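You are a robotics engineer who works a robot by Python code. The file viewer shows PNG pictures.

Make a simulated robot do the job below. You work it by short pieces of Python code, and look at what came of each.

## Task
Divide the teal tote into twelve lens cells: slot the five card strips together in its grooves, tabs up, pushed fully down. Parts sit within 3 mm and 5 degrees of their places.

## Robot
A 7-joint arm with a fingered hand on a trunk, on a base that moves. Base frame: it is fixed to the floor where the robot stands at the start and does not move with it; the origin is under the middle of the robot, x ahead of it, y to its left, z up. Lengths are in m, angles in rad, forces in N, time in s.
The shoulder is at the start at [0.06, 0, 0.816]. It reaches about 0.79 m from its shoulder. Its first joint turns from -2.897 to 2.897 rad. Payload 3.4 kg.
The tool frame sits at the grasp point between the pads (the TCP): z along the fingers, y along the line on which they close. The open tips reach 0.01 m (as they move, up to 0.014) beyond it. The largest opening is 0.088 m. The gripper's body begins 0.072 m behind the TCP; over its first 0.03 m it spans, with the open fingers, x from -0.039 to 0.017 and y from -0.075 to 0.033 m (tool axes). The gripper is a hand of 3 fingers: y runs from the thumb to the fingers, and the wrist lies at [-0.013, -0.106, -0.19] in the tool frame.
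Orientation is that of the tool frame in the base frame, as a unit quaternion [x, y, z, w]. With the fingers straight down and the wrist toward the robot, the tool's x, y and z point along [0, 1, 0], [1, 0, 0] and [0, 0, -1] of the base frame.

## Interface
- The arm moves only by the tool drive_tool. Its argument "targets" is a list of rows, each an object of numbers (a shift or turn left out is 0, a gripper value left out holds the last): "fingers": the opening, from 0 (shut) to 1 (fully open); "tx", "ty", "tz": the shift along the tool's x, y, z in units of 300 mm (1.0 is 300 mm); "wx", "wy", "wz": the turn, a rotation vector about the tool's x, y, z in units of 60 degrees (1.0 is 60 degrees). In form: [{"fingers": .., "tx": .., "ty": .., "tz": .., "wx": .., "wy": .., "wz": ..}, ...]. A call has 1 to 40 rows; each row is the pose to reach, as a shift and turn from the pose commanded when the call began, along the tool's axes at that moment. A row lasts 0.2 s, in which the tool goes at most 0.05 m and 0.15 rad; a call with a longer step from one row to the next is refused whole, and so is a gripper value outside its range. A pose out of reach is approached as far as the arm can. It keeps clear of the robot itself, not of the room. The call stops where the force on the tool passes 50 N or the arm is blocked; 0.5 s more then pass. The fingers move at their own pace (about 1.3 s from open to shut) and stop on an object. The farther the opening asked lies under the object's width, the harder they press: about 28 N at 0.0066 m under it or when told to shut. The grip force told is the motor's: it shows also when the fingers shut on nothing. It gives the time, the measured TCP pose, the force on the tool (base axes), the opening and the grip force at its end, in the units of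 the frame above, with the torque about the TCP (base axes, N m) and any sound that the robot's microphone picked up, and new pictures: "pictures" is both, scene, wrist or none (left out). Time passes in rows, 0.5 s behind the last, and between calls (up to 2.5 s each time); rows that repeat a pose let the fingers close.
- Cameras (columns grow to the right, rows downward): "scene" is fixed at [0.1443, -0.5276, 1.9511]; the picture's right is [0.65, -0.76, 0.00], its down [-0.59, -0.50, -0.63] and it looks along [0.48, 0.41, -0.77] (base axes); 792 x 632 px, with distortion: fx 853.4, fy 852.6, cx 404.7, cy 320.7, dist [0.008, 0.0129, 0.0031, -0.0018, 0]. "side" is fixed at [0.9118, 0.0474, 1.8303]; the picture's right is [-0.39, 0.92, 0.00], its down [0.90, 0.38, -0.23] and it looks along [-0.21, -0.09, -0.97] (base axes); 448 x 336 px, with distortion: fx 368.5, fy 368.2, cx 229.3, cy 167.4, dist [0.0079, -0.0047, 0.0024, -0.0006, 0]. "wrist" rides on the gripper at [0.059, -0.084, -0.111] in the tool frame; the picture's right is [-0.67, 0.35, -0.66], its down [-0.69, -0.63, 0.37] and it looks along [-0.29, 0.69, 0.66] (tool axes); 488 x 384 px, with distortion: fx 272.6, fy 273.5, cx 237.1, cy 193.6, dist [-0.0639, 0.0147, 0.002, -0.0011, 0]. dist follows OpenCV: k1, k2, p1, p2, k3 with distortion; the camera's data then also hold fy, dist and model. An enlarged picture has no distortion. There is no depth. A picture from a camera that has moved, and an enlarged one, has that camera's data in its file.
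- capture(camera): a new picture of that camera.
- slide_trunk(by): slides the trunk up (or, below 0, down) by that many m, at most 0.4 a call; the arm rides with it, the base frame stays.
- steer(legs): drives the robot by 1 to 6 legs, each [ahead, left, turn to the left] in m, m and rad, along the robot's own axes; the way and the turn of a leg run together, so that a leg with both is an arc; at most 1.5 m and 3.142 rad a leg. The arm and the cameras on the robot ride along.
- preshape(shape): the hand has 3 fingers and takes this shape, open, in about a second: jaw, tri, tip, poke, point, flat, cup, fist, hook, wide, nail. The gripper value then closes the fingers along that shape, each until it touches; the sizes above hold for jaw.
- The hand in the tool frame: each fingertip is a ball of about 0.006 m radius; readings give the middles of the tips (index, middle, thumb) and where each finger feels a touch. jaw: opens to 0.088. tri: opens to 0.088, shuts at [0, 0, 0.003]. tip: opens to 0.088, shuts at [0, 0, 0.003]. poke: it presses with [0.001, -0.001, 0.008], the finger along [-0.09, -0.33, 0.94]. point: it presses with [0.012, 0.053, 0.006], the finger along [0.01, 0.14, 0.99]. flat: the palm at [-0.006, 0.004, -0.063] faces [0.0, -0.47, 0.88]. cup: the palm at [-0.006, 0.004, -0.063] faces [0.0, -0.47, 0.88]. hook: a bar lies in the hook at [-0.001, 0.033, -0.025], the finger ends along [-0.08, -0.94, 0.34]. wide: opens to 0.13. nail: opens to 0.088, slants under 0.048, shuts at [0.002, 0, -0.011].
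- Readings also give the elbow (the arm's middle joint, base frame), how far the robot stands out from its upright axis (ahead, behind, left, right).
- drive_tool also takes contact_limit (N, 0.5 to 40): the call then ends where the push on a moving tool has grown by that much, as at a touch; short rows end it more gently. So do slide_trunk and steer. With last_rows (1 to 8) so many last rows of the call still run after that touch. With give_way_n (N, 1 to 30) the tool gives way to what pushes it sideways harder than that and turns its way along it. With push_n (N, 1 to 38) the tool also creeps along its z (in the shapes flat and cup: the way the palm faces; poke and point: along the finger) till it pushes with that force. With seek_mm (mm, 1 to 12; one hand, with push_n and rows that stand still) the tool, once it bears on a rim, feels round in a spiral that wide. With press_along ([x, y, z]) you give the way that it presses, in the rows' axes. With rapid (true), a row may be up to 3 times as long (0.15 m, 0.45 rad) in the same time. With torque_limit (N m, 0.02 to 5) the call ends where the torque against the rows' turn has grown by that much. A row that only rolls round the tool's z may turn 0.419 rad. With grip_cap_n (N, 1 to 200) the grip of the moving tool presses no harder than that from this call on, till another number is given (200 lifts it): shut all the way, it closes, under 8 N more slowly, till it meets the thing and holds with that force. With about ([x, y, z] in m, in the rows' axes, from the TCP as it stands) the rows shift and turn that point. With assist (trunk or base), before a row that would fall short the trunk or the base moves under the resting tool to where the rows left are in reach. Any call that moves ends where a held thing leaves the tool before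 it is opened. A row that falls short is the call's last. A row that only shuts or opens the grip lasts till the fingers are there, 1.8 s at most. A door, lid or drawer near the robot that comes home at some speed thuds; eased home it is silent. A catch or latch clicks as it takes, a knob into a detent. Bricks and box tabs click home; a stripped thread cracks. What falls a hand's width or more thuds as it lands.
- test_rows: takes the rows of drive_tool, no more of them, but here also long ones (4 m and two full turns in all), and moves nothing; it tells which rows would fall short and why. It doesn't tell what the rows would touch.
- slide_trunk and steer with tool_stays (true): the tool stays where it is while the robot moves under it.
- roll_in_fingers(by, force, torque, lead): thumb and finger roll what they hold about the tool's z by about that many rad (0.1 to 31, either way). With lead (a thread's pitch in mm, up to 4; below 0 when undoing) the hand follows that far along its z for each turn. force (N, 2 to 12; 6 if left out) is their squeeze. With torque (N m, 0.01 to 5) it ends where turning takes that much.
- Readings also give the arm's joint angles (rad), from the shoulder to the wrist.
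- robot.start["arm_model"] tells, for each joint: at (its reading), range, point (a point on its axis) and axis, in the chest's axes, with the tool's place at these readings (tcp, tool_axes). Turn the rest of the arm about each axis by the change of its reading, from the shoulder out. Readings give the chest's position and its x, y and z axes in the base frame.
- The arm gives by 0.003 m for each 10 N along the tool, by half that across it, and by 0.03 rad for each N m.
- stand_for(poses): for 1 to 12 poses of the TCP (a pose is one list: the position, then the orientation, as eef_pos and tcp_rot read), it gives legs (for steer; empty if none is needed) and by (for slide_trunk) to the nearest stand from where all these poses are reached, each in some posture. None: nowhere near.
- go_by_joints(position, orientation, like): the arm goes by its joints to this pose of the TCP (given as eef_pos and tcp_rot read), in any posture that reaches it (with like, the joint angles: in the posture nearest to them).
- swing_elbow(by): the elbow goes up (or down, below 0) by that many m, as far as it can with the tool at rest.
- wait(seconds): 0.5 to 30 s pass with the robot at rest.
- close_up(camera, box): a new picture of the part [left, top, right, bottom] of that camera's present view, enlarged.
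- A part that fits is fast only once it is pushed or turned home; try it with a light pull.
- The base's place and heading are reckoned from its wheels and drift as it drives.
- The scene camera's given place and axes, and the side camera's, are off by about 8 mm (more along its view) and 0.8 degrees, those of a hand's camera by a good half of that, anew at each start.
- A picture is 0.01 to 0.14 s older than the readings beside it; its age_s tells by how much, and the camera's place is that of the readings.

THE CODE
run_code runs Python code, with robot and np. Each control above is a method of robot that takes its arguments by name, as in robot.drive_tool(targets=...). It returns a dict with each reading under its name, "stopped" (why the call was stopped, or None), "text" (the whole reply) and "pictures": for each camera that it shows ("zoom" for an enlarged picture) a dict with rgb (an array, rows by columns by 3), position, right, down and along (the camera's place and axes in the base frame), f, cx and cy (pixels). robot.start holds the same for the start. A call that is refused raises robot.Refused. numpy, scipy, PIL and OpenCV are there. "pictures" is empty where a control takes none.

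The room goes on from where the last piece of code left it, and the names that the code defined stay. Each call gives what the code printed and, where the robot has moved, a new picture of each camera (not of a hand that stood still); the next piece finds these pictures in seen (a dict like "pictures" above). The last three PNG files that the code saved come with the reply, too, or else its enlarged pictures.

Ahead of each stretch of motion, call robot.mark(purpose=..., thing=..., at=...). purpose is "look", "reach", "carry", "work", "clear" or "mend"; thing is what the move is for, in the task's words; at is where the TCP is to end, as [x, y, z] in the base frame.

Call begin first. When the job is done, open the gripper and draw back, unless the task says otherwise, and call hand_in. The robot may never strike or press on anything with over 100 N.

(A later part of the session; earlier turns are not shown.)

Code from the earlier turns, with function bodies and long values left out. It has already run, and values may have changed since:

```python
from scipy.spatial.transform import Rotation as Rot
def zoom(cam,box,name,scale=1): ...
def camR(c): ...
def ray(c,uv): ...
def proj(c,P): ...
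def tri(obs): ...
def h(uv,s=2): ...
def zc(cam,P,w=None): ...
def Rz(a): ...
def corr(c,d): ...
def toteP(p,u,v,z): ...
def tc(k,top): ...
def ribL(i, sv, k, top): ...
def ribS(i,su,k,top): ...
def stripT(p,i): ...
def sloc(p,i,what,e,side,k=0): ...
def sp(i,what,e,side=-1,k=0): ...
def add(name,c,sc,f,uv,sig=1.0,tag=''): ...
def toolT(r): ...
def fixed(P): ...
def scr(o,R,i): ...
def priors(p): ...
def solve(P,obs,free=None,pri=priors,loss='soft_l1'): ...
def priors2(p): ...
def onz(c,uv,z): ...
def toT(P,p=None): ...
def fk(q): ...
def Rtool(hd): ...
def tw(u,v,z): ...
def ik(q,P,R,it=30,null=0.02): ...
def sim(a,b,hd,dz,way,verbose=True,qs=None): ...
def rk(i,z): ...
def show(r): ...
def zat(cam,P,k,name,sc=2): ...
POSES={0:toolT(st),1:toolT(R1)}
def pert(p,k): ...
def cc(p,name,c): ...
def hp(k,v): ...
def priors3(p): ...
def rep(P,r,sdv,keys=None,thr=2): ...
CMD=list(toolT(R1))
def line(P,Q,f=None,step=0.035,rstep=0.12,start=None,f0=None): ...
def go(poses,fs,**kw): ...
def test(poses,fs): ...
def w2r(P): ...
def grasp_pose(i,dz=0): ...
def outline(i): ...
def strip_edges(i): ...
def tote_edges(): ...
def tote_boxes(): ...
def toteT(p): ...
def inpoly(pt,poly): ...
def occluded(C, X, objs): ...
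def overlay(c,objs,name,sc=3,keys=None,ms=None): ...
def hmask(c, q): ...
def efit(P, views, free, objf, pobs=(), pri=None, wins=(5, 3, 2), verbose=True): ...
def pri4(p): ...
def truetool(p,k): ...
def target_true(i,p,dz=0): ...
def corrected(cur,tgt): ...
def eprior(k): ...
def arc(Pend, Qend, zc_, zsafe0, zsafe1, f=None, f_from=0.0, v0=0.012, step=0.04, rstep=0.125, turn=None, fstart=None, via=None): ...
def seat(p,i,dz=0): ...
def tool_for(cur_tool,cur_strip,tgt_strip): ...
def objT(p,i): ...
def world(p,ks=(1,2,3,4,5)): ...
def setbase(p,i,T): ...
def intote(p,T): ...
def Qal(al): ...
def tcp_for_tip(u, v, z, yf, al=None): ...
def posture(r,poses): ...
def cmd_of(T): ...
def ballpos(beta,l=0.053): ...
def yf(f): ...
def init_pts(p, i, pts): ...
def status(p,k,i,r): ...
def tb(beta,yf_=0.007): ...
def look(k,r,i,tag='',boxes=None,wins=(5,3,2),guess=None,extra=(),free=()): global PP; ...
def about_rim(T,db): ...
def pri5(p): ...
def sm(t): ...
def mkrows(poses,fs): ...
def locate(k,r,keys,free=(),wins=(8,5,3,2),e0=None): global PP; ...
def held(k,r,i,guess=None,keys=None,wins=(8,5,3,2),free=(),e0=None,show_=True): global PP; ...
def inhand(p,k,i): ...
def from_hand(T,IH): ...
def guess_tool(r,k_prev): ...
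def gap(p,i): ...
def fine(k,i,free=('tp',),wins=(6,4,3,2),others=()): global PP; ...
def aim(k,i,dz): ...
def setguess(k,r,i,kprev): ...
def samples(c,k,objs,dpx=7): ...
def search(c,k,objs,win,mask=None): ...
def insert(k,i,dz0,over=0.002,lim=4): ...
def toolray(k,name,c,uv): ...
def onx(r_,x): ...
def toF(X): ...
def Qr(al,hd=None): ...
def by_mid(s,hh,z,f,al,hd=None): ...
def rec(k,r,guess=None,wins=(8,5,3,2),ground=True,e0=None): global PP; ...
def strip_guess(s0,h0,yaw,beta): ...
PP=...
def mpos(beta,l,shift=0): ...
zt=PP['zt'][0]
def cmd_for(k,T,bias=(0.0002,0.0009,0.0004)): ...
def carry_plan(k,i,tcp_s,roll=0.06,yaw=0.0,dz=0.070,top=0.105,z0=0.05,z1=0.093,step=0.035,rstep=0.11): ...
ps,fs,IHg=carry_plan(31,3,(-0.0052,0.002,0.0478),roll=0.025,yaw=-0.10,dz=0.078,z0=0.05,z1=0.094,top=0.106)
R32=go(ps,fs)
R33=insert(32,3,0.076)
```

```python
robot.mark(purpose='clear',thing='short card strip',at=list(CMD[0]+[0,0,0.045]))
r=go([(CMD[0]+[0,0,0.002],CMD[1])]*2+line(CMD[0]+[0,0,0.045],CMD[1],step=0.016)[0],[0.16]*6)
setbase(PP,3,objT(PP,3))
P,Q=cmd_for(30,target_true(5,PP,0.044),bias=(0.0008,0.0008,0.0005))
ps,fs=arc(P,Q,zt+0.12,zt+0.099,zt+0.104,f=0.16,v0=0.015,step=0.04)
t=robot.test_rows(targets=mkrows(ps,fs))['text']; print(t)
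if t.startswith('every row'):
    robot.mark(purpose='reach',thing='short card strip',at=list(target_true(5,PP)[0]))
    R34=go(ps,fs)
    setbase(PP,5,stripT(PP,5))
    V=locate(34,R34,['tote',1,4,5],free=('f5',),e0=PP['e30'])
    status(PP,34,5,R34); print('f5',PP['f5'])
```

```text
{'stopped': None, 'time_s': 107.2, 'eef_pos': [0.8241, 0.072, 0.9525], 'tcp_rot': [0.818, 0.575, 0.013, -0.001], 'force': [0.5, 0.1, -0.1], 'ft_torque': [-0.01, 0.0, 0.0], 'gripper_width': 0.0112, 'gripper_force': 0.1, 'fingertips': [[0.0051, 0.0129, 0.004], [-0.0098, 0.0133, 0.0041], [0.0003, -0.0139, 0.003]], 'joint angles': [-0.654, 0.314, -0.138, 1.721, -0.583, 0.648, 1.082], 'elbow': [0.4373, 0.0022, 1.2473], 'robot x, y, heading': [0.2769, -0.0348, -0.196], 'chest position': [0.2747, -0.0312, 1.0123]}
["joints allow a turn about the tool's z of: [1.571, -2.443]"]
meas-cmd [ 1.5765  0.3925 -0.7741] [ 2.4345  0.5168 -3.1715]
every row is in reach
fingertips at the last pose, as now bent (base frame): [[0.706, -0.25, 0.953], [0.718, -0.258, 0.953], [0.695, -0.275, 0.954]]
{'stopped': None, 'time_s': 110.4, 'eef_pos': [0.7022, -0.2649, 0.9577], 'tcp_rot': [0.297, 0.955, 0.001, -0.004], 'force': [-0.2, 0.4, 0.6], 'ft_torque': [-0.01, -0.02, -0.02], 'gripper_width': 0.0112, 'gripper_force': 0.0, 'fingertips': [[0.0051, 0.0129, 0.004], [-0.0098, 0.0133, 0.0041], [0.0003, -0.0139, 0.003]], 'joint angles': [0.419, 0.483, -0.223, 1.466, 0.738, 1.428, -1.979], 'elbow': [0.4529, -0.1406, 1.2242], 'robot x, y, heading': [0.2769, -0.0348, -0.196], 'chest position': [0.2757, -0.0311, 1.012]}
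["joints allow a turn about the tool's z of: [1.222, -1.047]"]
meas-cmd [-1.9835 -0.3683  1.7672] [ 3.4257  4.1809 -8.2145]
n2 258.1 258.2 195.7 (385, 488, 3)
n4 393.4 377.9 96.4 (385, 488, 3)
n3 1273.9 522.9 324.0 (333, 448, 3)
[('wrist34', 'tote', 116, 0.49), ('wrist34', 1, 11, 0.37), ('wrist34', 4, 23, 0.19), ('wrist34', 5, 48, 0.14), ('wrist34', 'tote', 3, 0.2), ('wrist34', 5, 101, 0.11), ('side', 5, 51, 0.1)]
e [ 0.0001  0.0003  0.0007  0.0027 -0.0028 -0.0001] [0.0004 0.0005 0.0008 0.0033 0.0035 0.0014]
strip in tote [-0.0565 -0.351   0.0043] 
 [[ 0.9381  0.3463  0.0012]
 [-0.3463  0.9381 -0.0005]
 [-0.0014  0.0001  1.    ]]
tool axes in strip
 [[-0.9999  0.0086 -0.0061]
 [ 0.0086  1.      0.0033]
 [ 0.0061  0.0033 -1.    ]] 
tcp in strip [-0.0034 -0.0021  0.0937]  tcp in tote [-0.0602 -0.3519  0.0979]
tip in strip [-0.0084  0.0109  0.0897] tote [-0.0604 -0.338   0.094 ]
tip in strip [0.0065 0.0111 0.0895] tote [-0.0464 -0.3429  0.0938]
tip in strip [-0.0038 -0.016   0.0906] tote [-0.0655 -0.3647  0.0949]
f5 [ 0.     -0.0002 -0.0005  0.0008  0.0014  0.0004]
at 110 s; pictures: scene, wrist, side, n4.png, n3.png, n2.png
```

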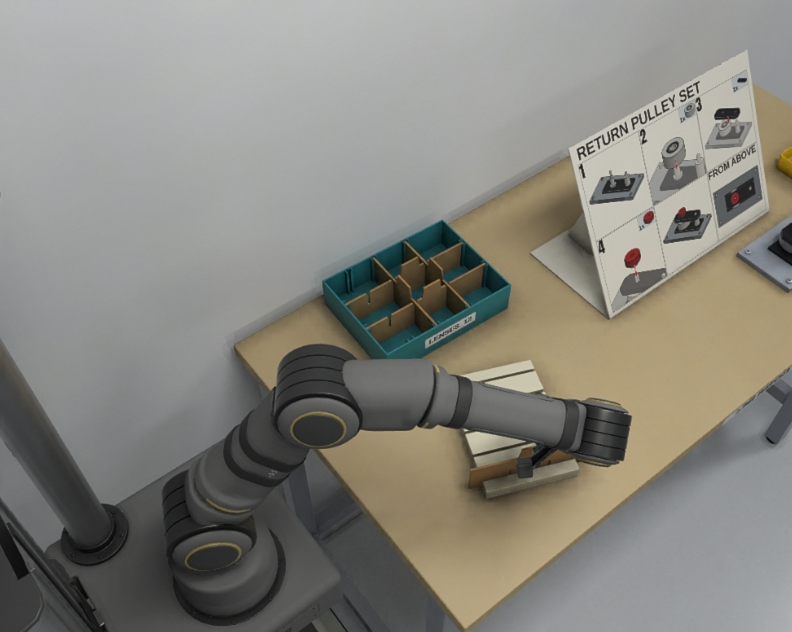

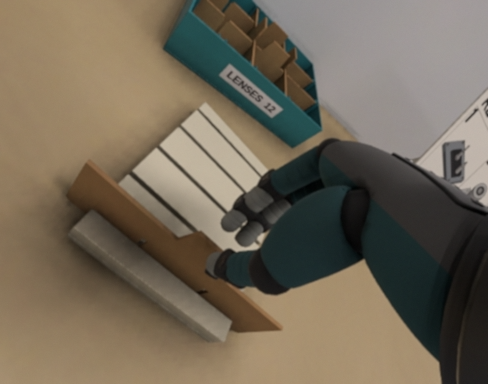

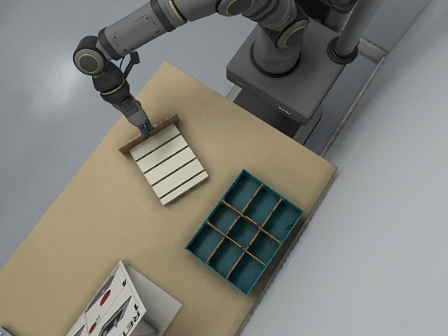

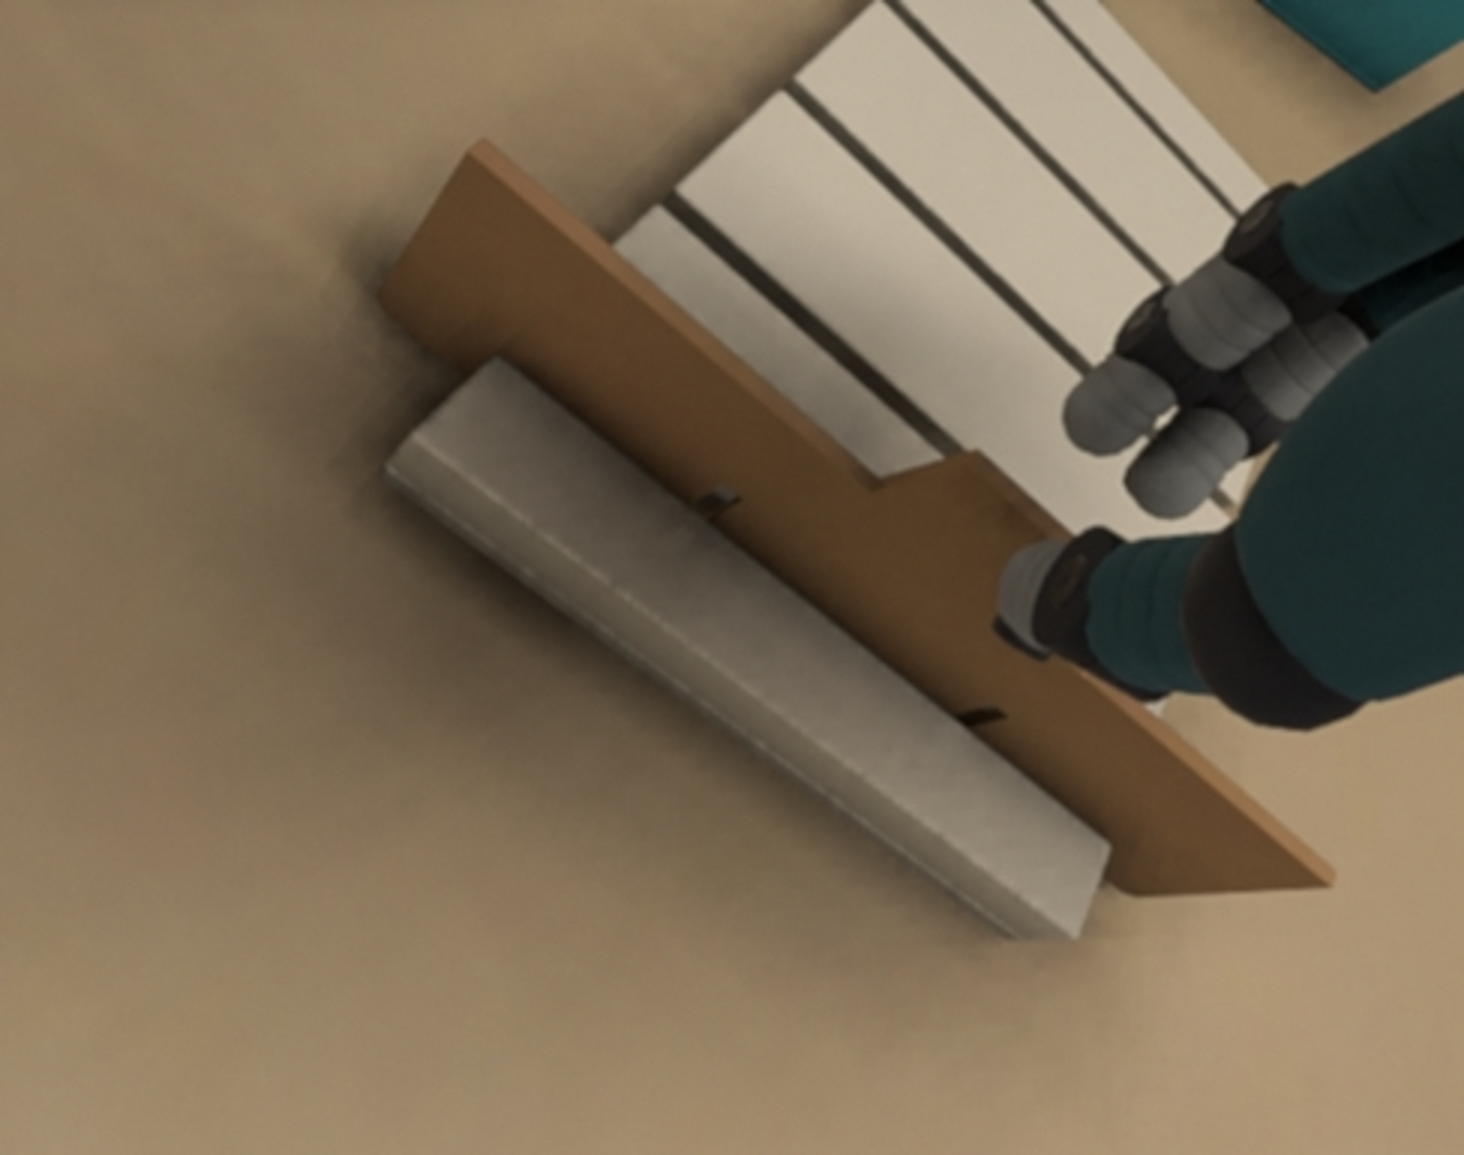

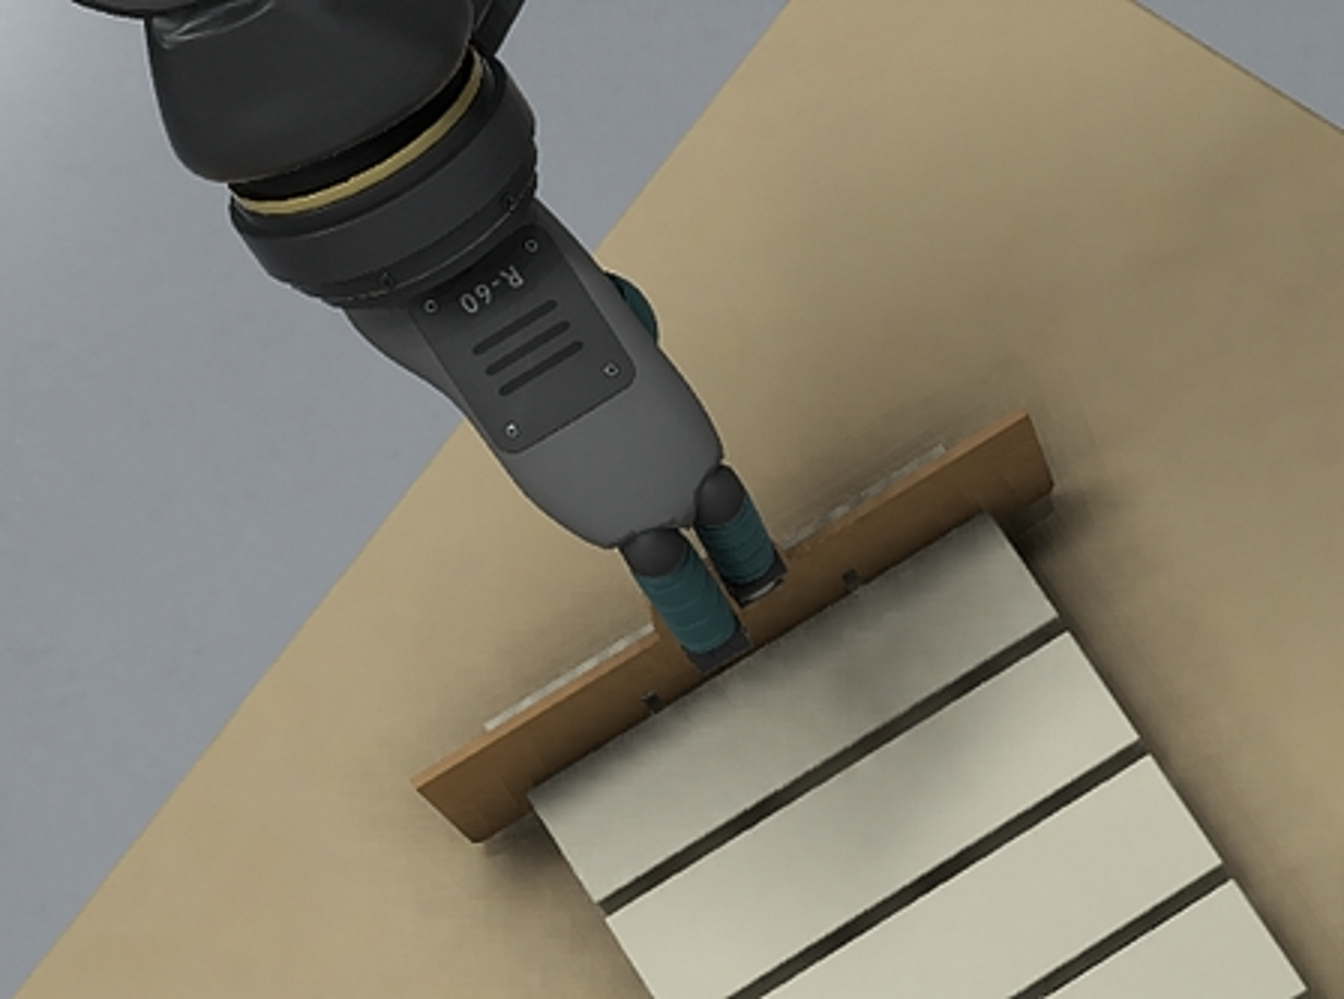

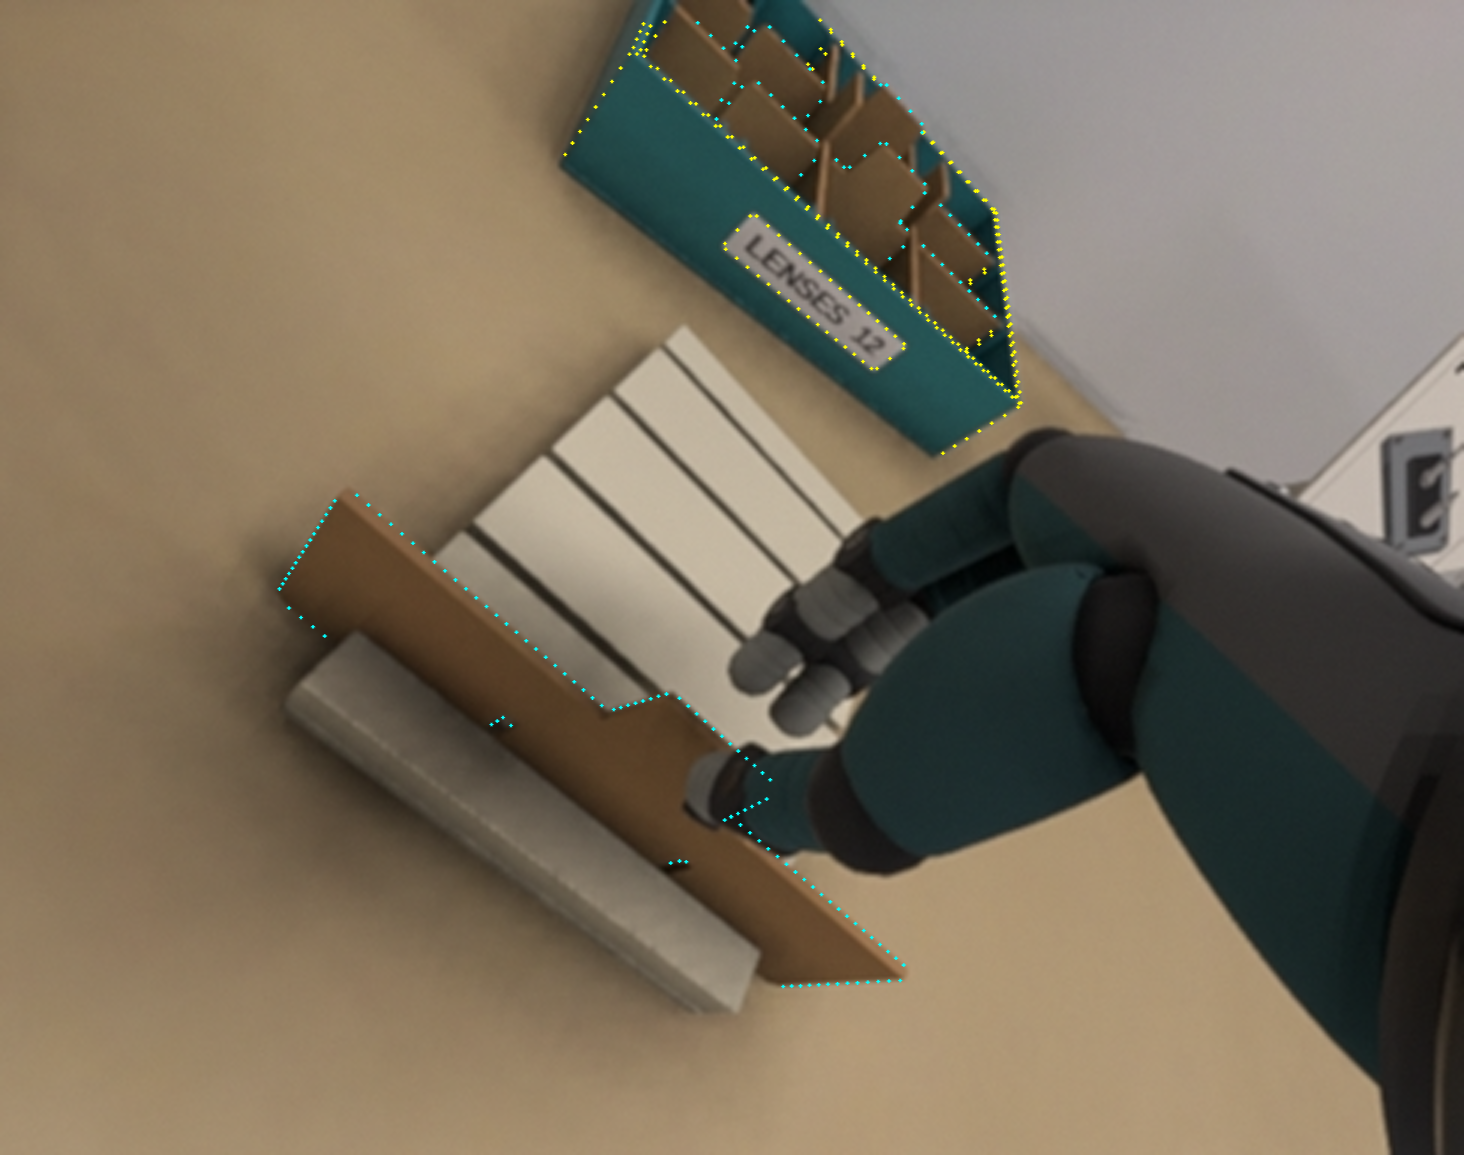

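```python
so,sR=stripT(PP,5); Q=Rtool(PP['s5'][2]+np.pi/2)
P,Qc=cmd_for(34,(so+sR@np.array([-0.0035,-0.0007,0.047]),Q),bias=(-0.0003,0.0008,0.0006))
ps,fs=line(P,Qc,0.16,step=0.014)
R35=go(ps+[ps[-1]],fs+[0.0],grip_cap_n=6)
V=held(35,R35,5,guess=(so,sR@Rot.from_rotvec([0.05,0,0]).as_matrix()),keys=['tote',5,1,4],wins=(10,6,3,2),e0=PP['e34'])
```

```text
{'stopped': None, 'time_s': 112.9, 'eef_pos': [0.7025, -0.2656, 0.9125], 'tcp_rot': [0.298, 0.955, -0.002, 0.0], 'force': [-0.1, 0.2, 0.0], 'ft_torque': [0.05, -0.01, -0.01], 'gripper_width': 0.0, 'gripper_force': 6.4, 'fingertips': [[0.0059, 0.0046, 0.0038], [-0.0083, 0.0063, 0.0036], [0.0009, -0.0062, 0.0029]], 'joint angles': [0.393, 0.536, -0.251, 1.55, 0.782, 1.33, -2.079], 'elbow': [0.4637, -0.1389, 1.2182], 'robot x, y, heading': [0.2769, -0.0348, -0.196], 'chest position': [0.2745, -0.0324, 1.0134]}
['touch: [[0.0062, 0.0009, 0.0044], [-0.0088, 0.0017, 0.0022], [0.0002, -0.002, 0.0019]]', "joints allow a turn about the tool's z of: [1.222, -1.571]"]
meas-cmd [-0.679  -1.4324  1.5658] [ -1.1427  -1.6417 -10.1802]
n1 3583.7 -130.2 -286.0 (632, 792, 3)
n2 258.1 258.2 195.7 (385, 488, 3)
n3 1020.2 445.3 260.8 (333, 448, 3)
[('scene', 5, 98, 0.13), ('side', 'tote', 1, 0.48), ('side', 5, 39, 0.12), ('wrist35', 'tote', 91, 0.56), ('wrist35', 5, 68, 0.13), ('wrist35', 1, 5, 0.16), ('wrist35', 4, 18, 0.17)]
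e [-0.0021  0.0006  0.0008 -0.0009 -0.0021 -0.0007] sd [0.0002 0.0003 0.0004 0.0042 0.004  0.0023]
strip in tote [-0.0562 -0.3502  0.0052] 
 [[ 0.9379  0.3454 -0.0318]
 [-0.3469  0.9348 -0.0769]
 [ 0.0031  0.0831  0.9965]]
tool axes in strip
 [[-0.9999  0.0106  0.0003]
 [ 0.0106  0.9962 -0.0865]
 [-0.0012 -0.0865 -0.9963]] 
tcp in strip [-0.0044 -0.0004  0.0479]  tcp in tote [-0.062  -0.3527  0.0528]
tip in strip [-0.0103  0.0039  0.0437] tote [-0.0659 -0.3464  0.049 ]
tip in strip [0.0039 0.0054 0.0438] tote [-0.052  -0.3498  0.0492]
tip in strip [-0.0054 -0.0068  0.0455] tote [-0.065  -0.3582  0.0499]
at 113 s; pictures: scene, wrist, side, n1.png, n2.png, n3.png
```

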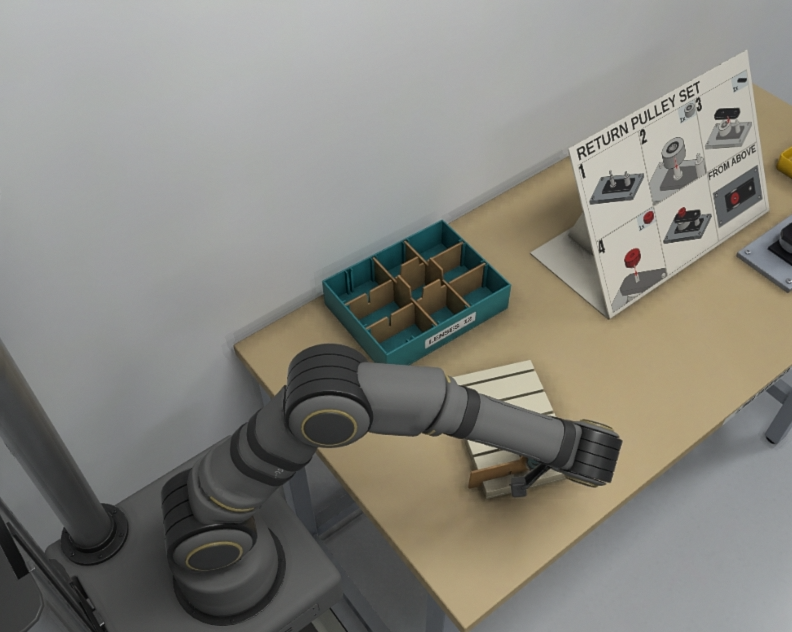

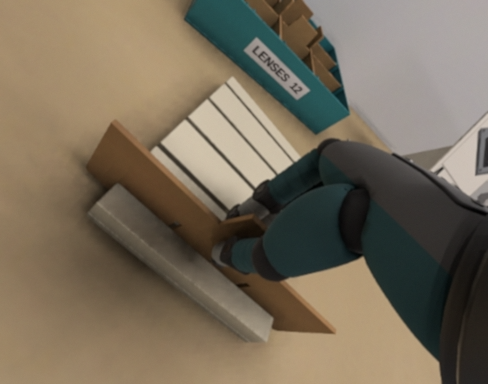

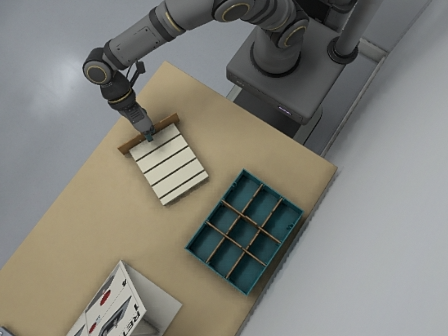

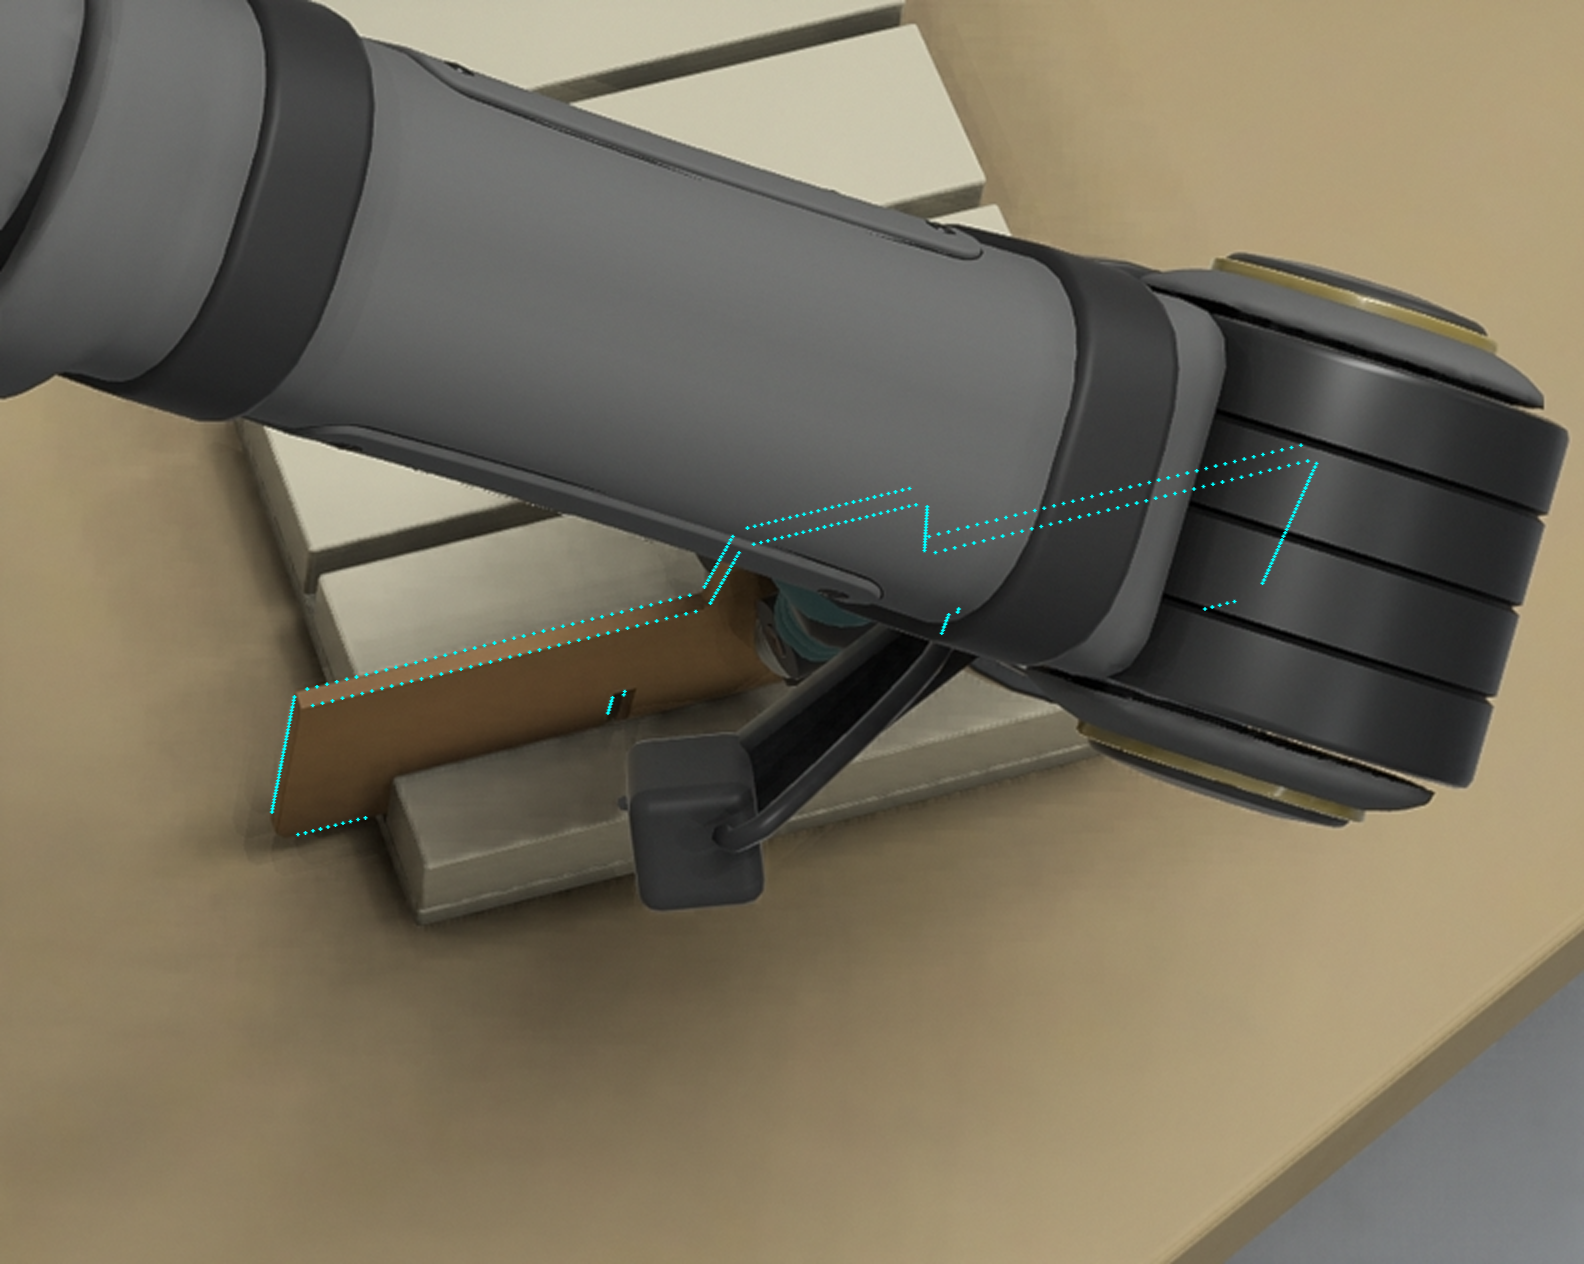

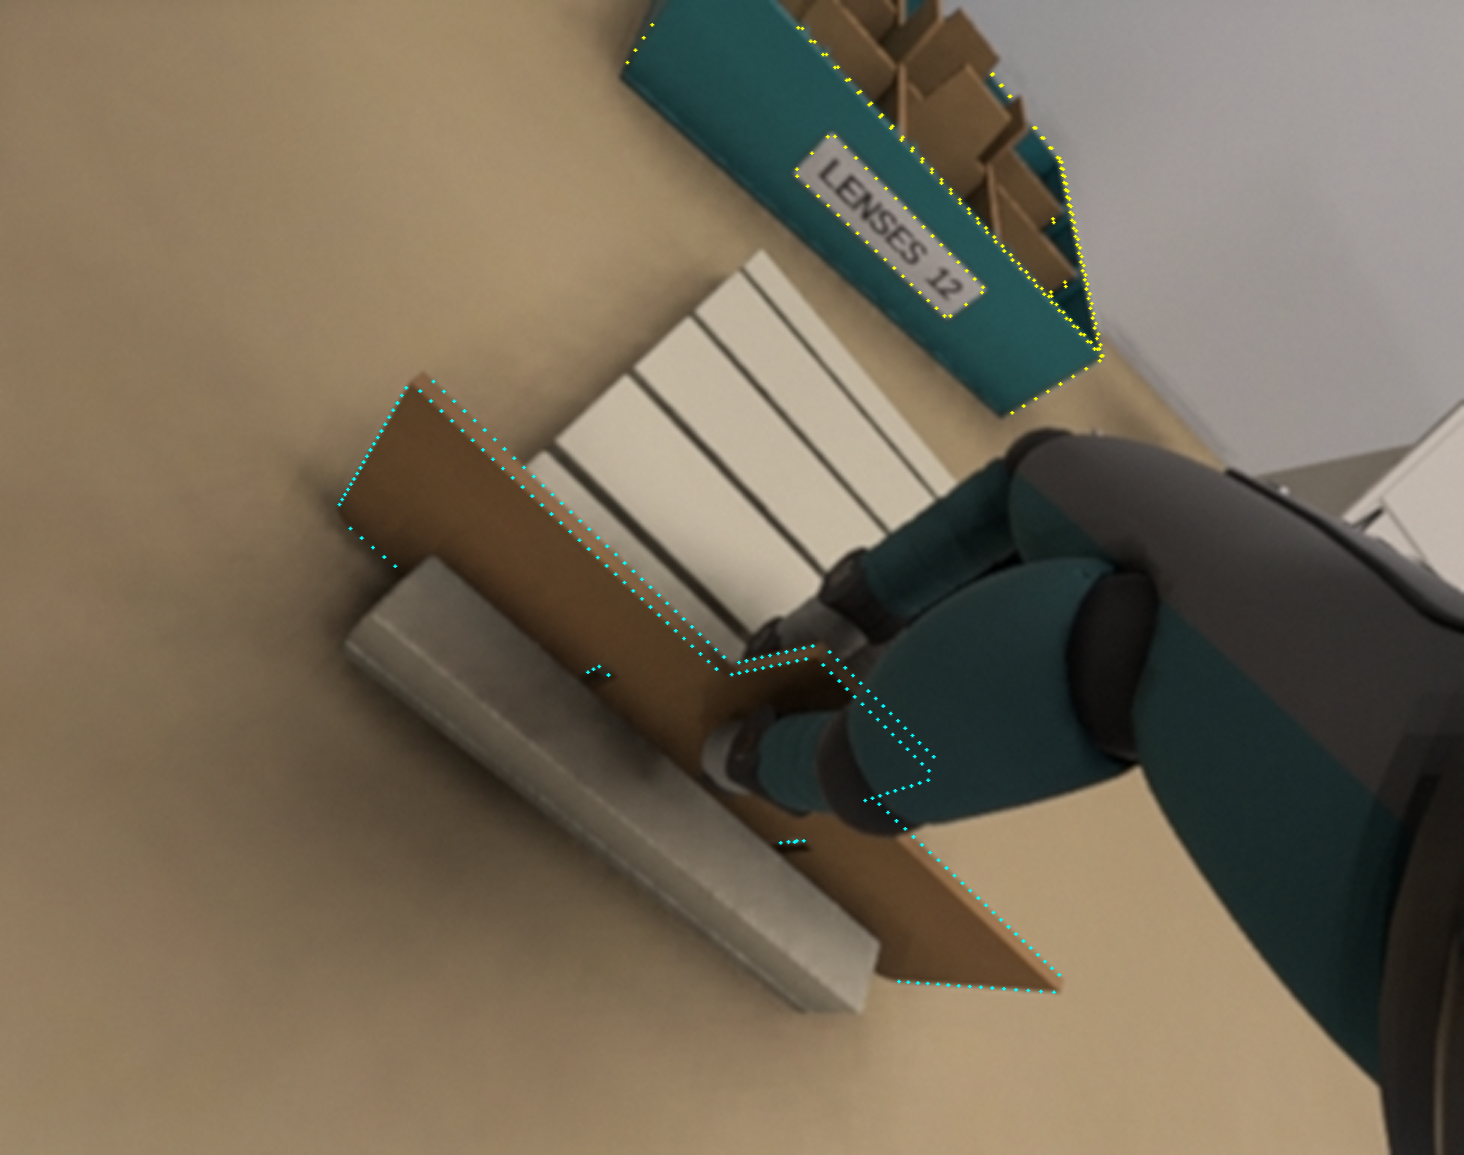

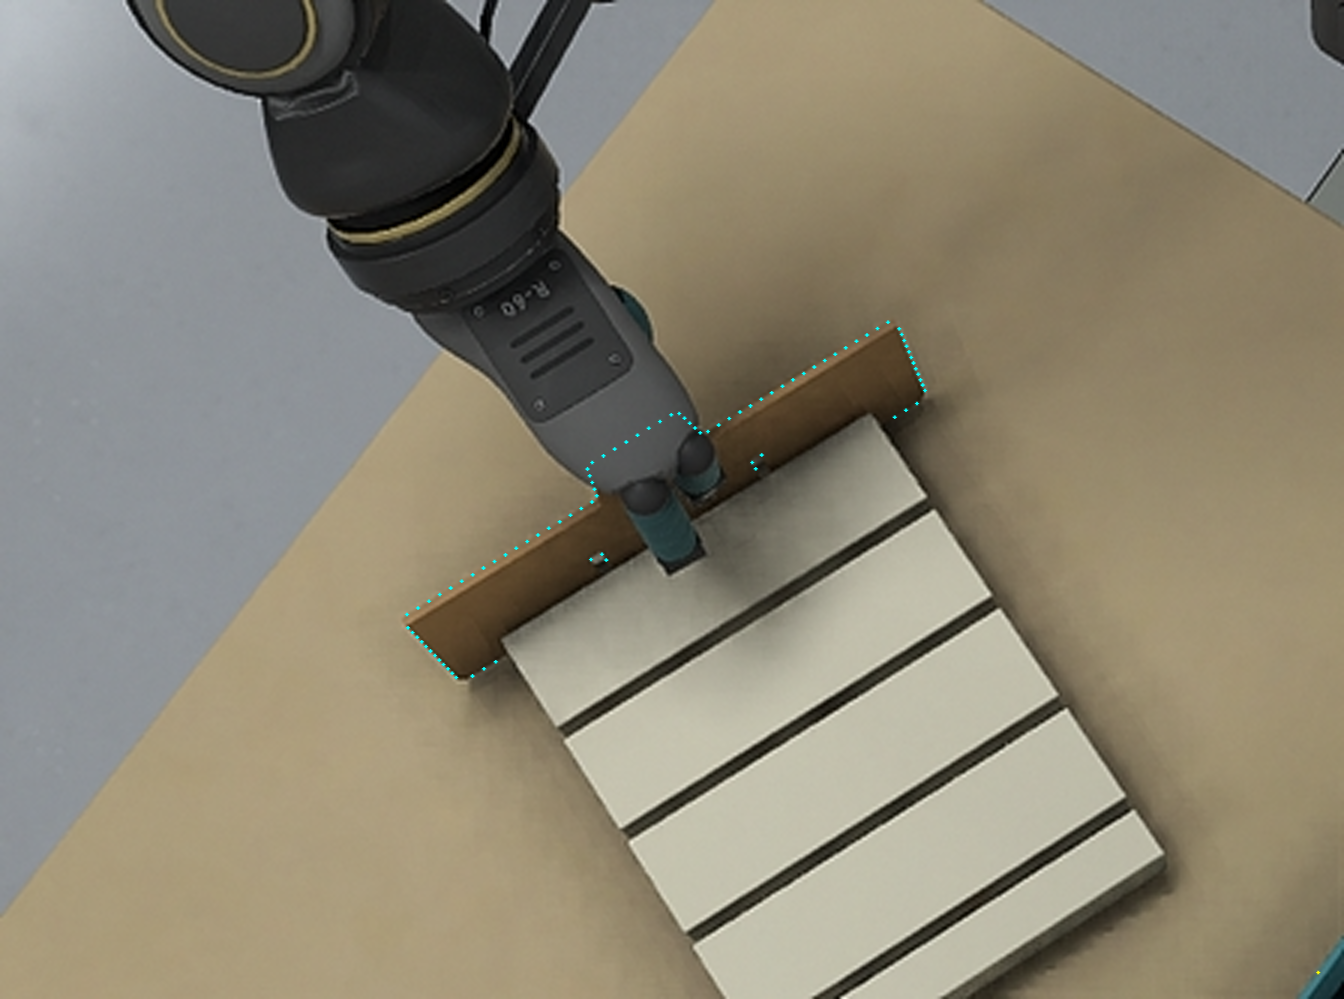

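```python
ps,fs,IHg=carry_plan(35,5,(-0.0044,0.0,0.048),roll=0.02,yaw=-0.10,dz=0.068,z0=0.045,z1=0.088,top=0.10)
ext=[(ps[-1][0]-[0,0,d],ps[-1][1]) for d in (0.025,0.05,0.072)]
test(ps+ext,fs+[0,0,0]); posture(R35,ps[::3]+[ps[-1]]+ext)
print([(np.round(j['range'],2)) for j in robot.start['arm_model']['joints']] if 'joints' in robot.start['arm_model'] else robot.start['arm_model'])
```

```text
[-0.141 -0.331  0.013] [ 0.031 -0.376  0.012]
[-0.141 -0.331  0.029] [ 0.031 -0.376  0.028]
[-0.141 -0.328  0.054] [ 0.031 -0.374  0.053]
[-0.14  -0.294  0.074] [ 0.027 -0.356  0.074]
[-0.137 -0.256  0.085] [ 0.021 -0.336  0.085]
[-0.134 -0.218  0.092] [ 0.015 -0.316  0.092]
[-0.13  -0.181  0.096] [ 0.008 -0.294  0.097]
[-0.125 -0.145  0.099] [-0.001 -0.272  0.099]
[-0.119 -0.109  0.1  ] [-0.01 -0.25  0.1 ]
[-0.113 -0.074  0.1  ] [-0.019 -0.226  0.1  ]
[-0.106 -0.041  0.099] [-0.03  -0.201  0.1  ]
[-0.099 -0.008  0.098] [-0.04  -0.176  0.099]
[-0.091  0.024  0.097] [-0.051 -0.149  0.097]
[-0.083  0.055  0.094] [-0.063 -0.121  0.095]
[-0.077  0.08   0.091] [-0.072 -0.098  0.091]
[-0.075  0.087  0.081] [-0.075 -0.091  0.081]
[-0.075  0.087  0.071] [-0.075 -0.091  0.071]
[[-0.995   0.0998  0.002 ]
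 [ 0.0998  0.9948  0.0199]
 [ 0.      0.02   -0.9998]]
every row is in reach
fingertips at the last pose, as now bent (base frame): [[0.779, 0.088, 0.904], [0.775, 0.074, 0.905], [0.767, 0.086, 0.905]]
[ 0.39  0.52 -0.25  1.54  0.77  1.35 -2.06] 0.0000 elbow [-0.323 -0.288  0.362] wrist [-0.083 -0.454  0.251] 0.460
[ 0.31  0.35 -0.27  1.58  0.76  1.34 -1.86] 0.0000 elbow [-0.356 -0.267  0.386] wrist [-0.096 -0.423  0.312] 0.452
[ 0.09  0.06 -0.22  1.88  0.7   0.98 -1.39] 0.0000 elbow [-0.423 -0.236  0.411] wrist [-0.131 -0.318  0.334] 0.395
[-0.05 -0.1  -0.02  2.03  0.39  0.62 -0.64] 0.0000 elbow [-0.461 -0.226  0.416] wrist [-0.16  -0.204  0.337] 0.361
[-0.04 -0.05  0.36  1.99 -0.34  0.59  0.55] 0.0000 elbow [-0.451 -0.212  0.415] wrist [-0.179 -0.084  0.333] 0.371
[-0.16  0.14  0.5   1.86 -0.76  0.81  1.23] 0.0000 elbow [-0.41  -0.197  0.407] wrist [-0.185  0.001  0.316] 0.399
[-0.16  0.15  0.5   1.88 -0.78  0.79  1.26] 0.0000 elbow [-0.406 -0.196  0.406] wrist [-0.185  0.001  0.306] 0.395
[-0.18  0.19  0.49  1.92 -0.86  0.74  1.35] 0.0000 elbow [-0.398 -0.193  0.404] wrist [-0.185  0.001  0.281] 0.386
[-0.2   0.23  0.47  1.95 -0.95  0.7   1.45] 0.0000 elbow [-0.387 -0.189  0.4  ] wrist [-0.185  0.001  0.256] 0.379
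[-0.22  0.27  0.44  1.98 -1.04  0.67  1.54] 0.0000 elbow [-0.377 -0.185  0.396] wrist [-0.185  0.001  0.234] 0.373
{'at': [0.21485, 0.31241, -0.11048, 0.46373, 0.22113, 1.73817, -0.20141], 'range': [[-2.86234, 2.86234], [-1.46608, 2.05949], [-2.56563, 2.56563], [0.03491, 2.56563], [-2.86234, 2.86234], [-2.00713, 2.00713], [-3.00197, 3.00197]], 'point': [[0.0602, -0.0003, -0.1532], [0.0603, -0.0003, 0.0003], [0.0838, -0.0055, 0.0747], [0.1694, -0.0281, 0.2376], [0.2132, -0.0392, 0.3325], [0.3551, -0.0809, 0.4834], [0.3972, -0.0809, 0.4274]], 'axis': [[-0.0003, 0.0004, -1.0], [0.2132, 0.977, 0.0003], [0.3006, -0.0659, 0.9515], [0.3145, 0.9487, -0.0336], [0.6717, -0.1973, 0.7141], [0.1597, 0.9798, 0.1205], [0.6015, 0.0002, -0.7989]], 'slides': [False, False, False, False, False, False, False], 'tcp': [0.4609, -0.0682, 0.2935], 'tool_axes': [[-0.0001, 1.0, 0.0002], [1.0, 0.0001, -0.0004], [-0.0004, 0.0002, -1.0]]}
at 113 s; pictures: scene, wrist, side
```

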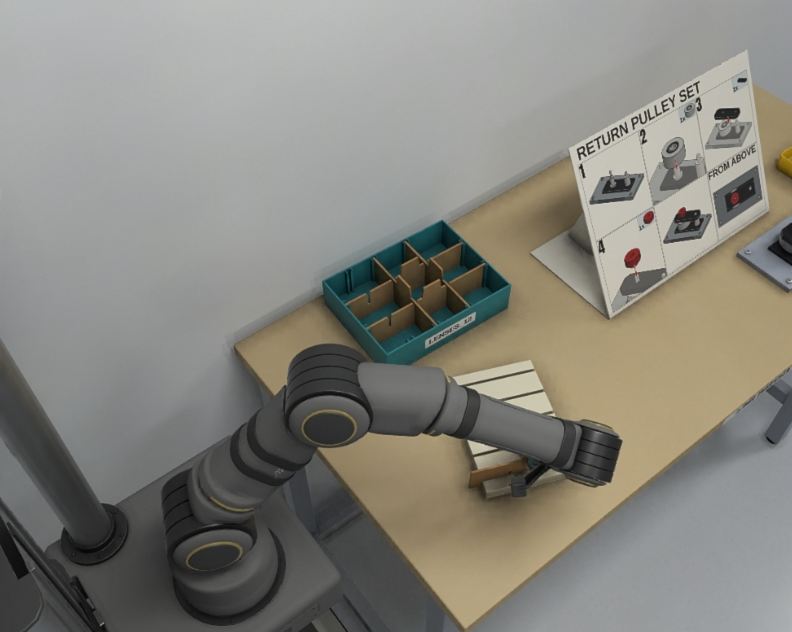

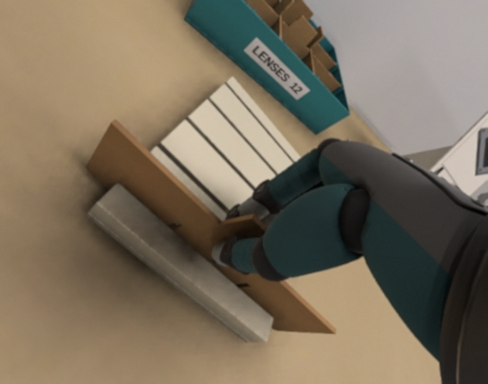

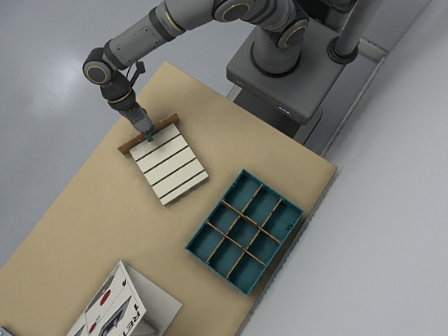

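```python
robot.mark(purpose='carry',thing='short card strip',at=list(ps[-1][0]))
R36=go(ps,fs)
POSES[36]=toolT(R36); PP['e36']=PP['e32'].copy(); setbase(PP,5,from_hand(truetool(PP,36),IHg))
V=fine(36,5,wins=(14,9,5,3,2),others=(1,4,3))
```

```text
{'stopped': None, 'time_s': 116.8, 'eef_pos': [0.7718, 0.0845, 0.9794], 'tcp_rot': [0.818, 0.576, 0.004, 0.007], 'force': [-0.5, 0.0, 0.4], 'ft_torque': [-0.06, 0.01, -0.02], 'gripper_width': 0.0, 'gripper_force': 5.9, 'fingertips': [[0.0038, 0.0045, 0.0039], [-0.0083, 0.0063, 0.0036], [0.0009, -0.0062, 0.0029]], 'joint angles': [-0.169, 0.152, 0.489, 1.866, -0.77, 0.792, 1.243], 'elbow': [0.4052, -0.0318, 1.2664], 'robot x, y, heading': [0.2769, -0.0348, -0.196], 'chest position': [0.274, -0.0318, 1.013]}
['touch: [[0.0051, 0.0016, 0.0039], [-0.0092, 0.0012, 0.0032], [0.0002, -0.0021, 0.0031]]', "joints allow a turn about the tool's z of: [1.745, -0.524]"]
meas-cmd [-0.1799  1.0029  0.2515] [-0.103   4.235  -2.9674]
[('side', 'tote', 171, 0.23), ('side', 5, 48, 0.19), ('side', 1, 63, 0.98), ('side', 3, 33, 1.31), ('scene', 'tote', 236, 0.33), ('scene', 5, 227, 0.14), ('scene', 1, 111, 0.87), ('scene', 4, 27, 2.2), ('scene', 3, 89, 1.81), ('wrist36', 'tote', 129, 0.59), ('wrist36', 5, 154, 0.16), ('wrist36', 1, 11, 1.28), ('side', 'tote', 182, 0.25), ('side', 5, 68, 0.29), ('side', 4, 27, 1.49), ('side', 3, 16, 1.51), ('scene', 'tote', 326, 0.29), ('scene', 5, 228, 0.08), ('scene', 1, 70, 0.98), ('scene', 4, 195, 1.55), ('scene', 3, 131, 2.02), ('wrist36', 'tote', 93, 0.57), ('wrist36', 5, 89, 0.14), ('wrist36', 4, 31, 2.02), ('side', 'tote', 358, 0.32), ('side', 5, 41, 0.16), ('side', 1, 63, 0.65), ('side', 4, 32, 0.8), ('side', 3, 27, 0.72), ('scene', 'tote', 495, 0.17), ('scene', 5, 220, 0.14), ('scene', 1, 152, 0.48), ('scene',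 4, 176, 0.76), ('scene', 3, 113, 1.58), ('wrist36', 'tote', 227, 0.5), ('wrist36', 5, 91, 0.21), ('wrist36', 1, 33, 0.47), ('wrist36', 4, 11, 0.57), ('wrist36', 3, 4, 0.14)]
tp [ 0.8441  0.0629 -0.2408] e [-0.001  -0.0001 -0.0002 -0.0069 -0.0009 -0.0011] sd [0.0001 0.     0.0001 0.0008 0.0011 0.0004]
ends vs seat (mm; along, across, up): [array([ 0.8,  5.5, 69.3]), array([ -0. , -11.5,  71.2])] rot (mrad) [-59.6  -7.7 -96.2]
tcp in strip [-0.0034 -0.002   0.0455] 
 [[-1.      0.0083 -0.0027]
 [ 0.0081  0.9969  0.0782]
 [ 0.0033  0.0782 -0.9969]]
at 117 s; pictures: scene, wrist, side, fine_side.png, fine_scene.png, fine_wrist.png
```

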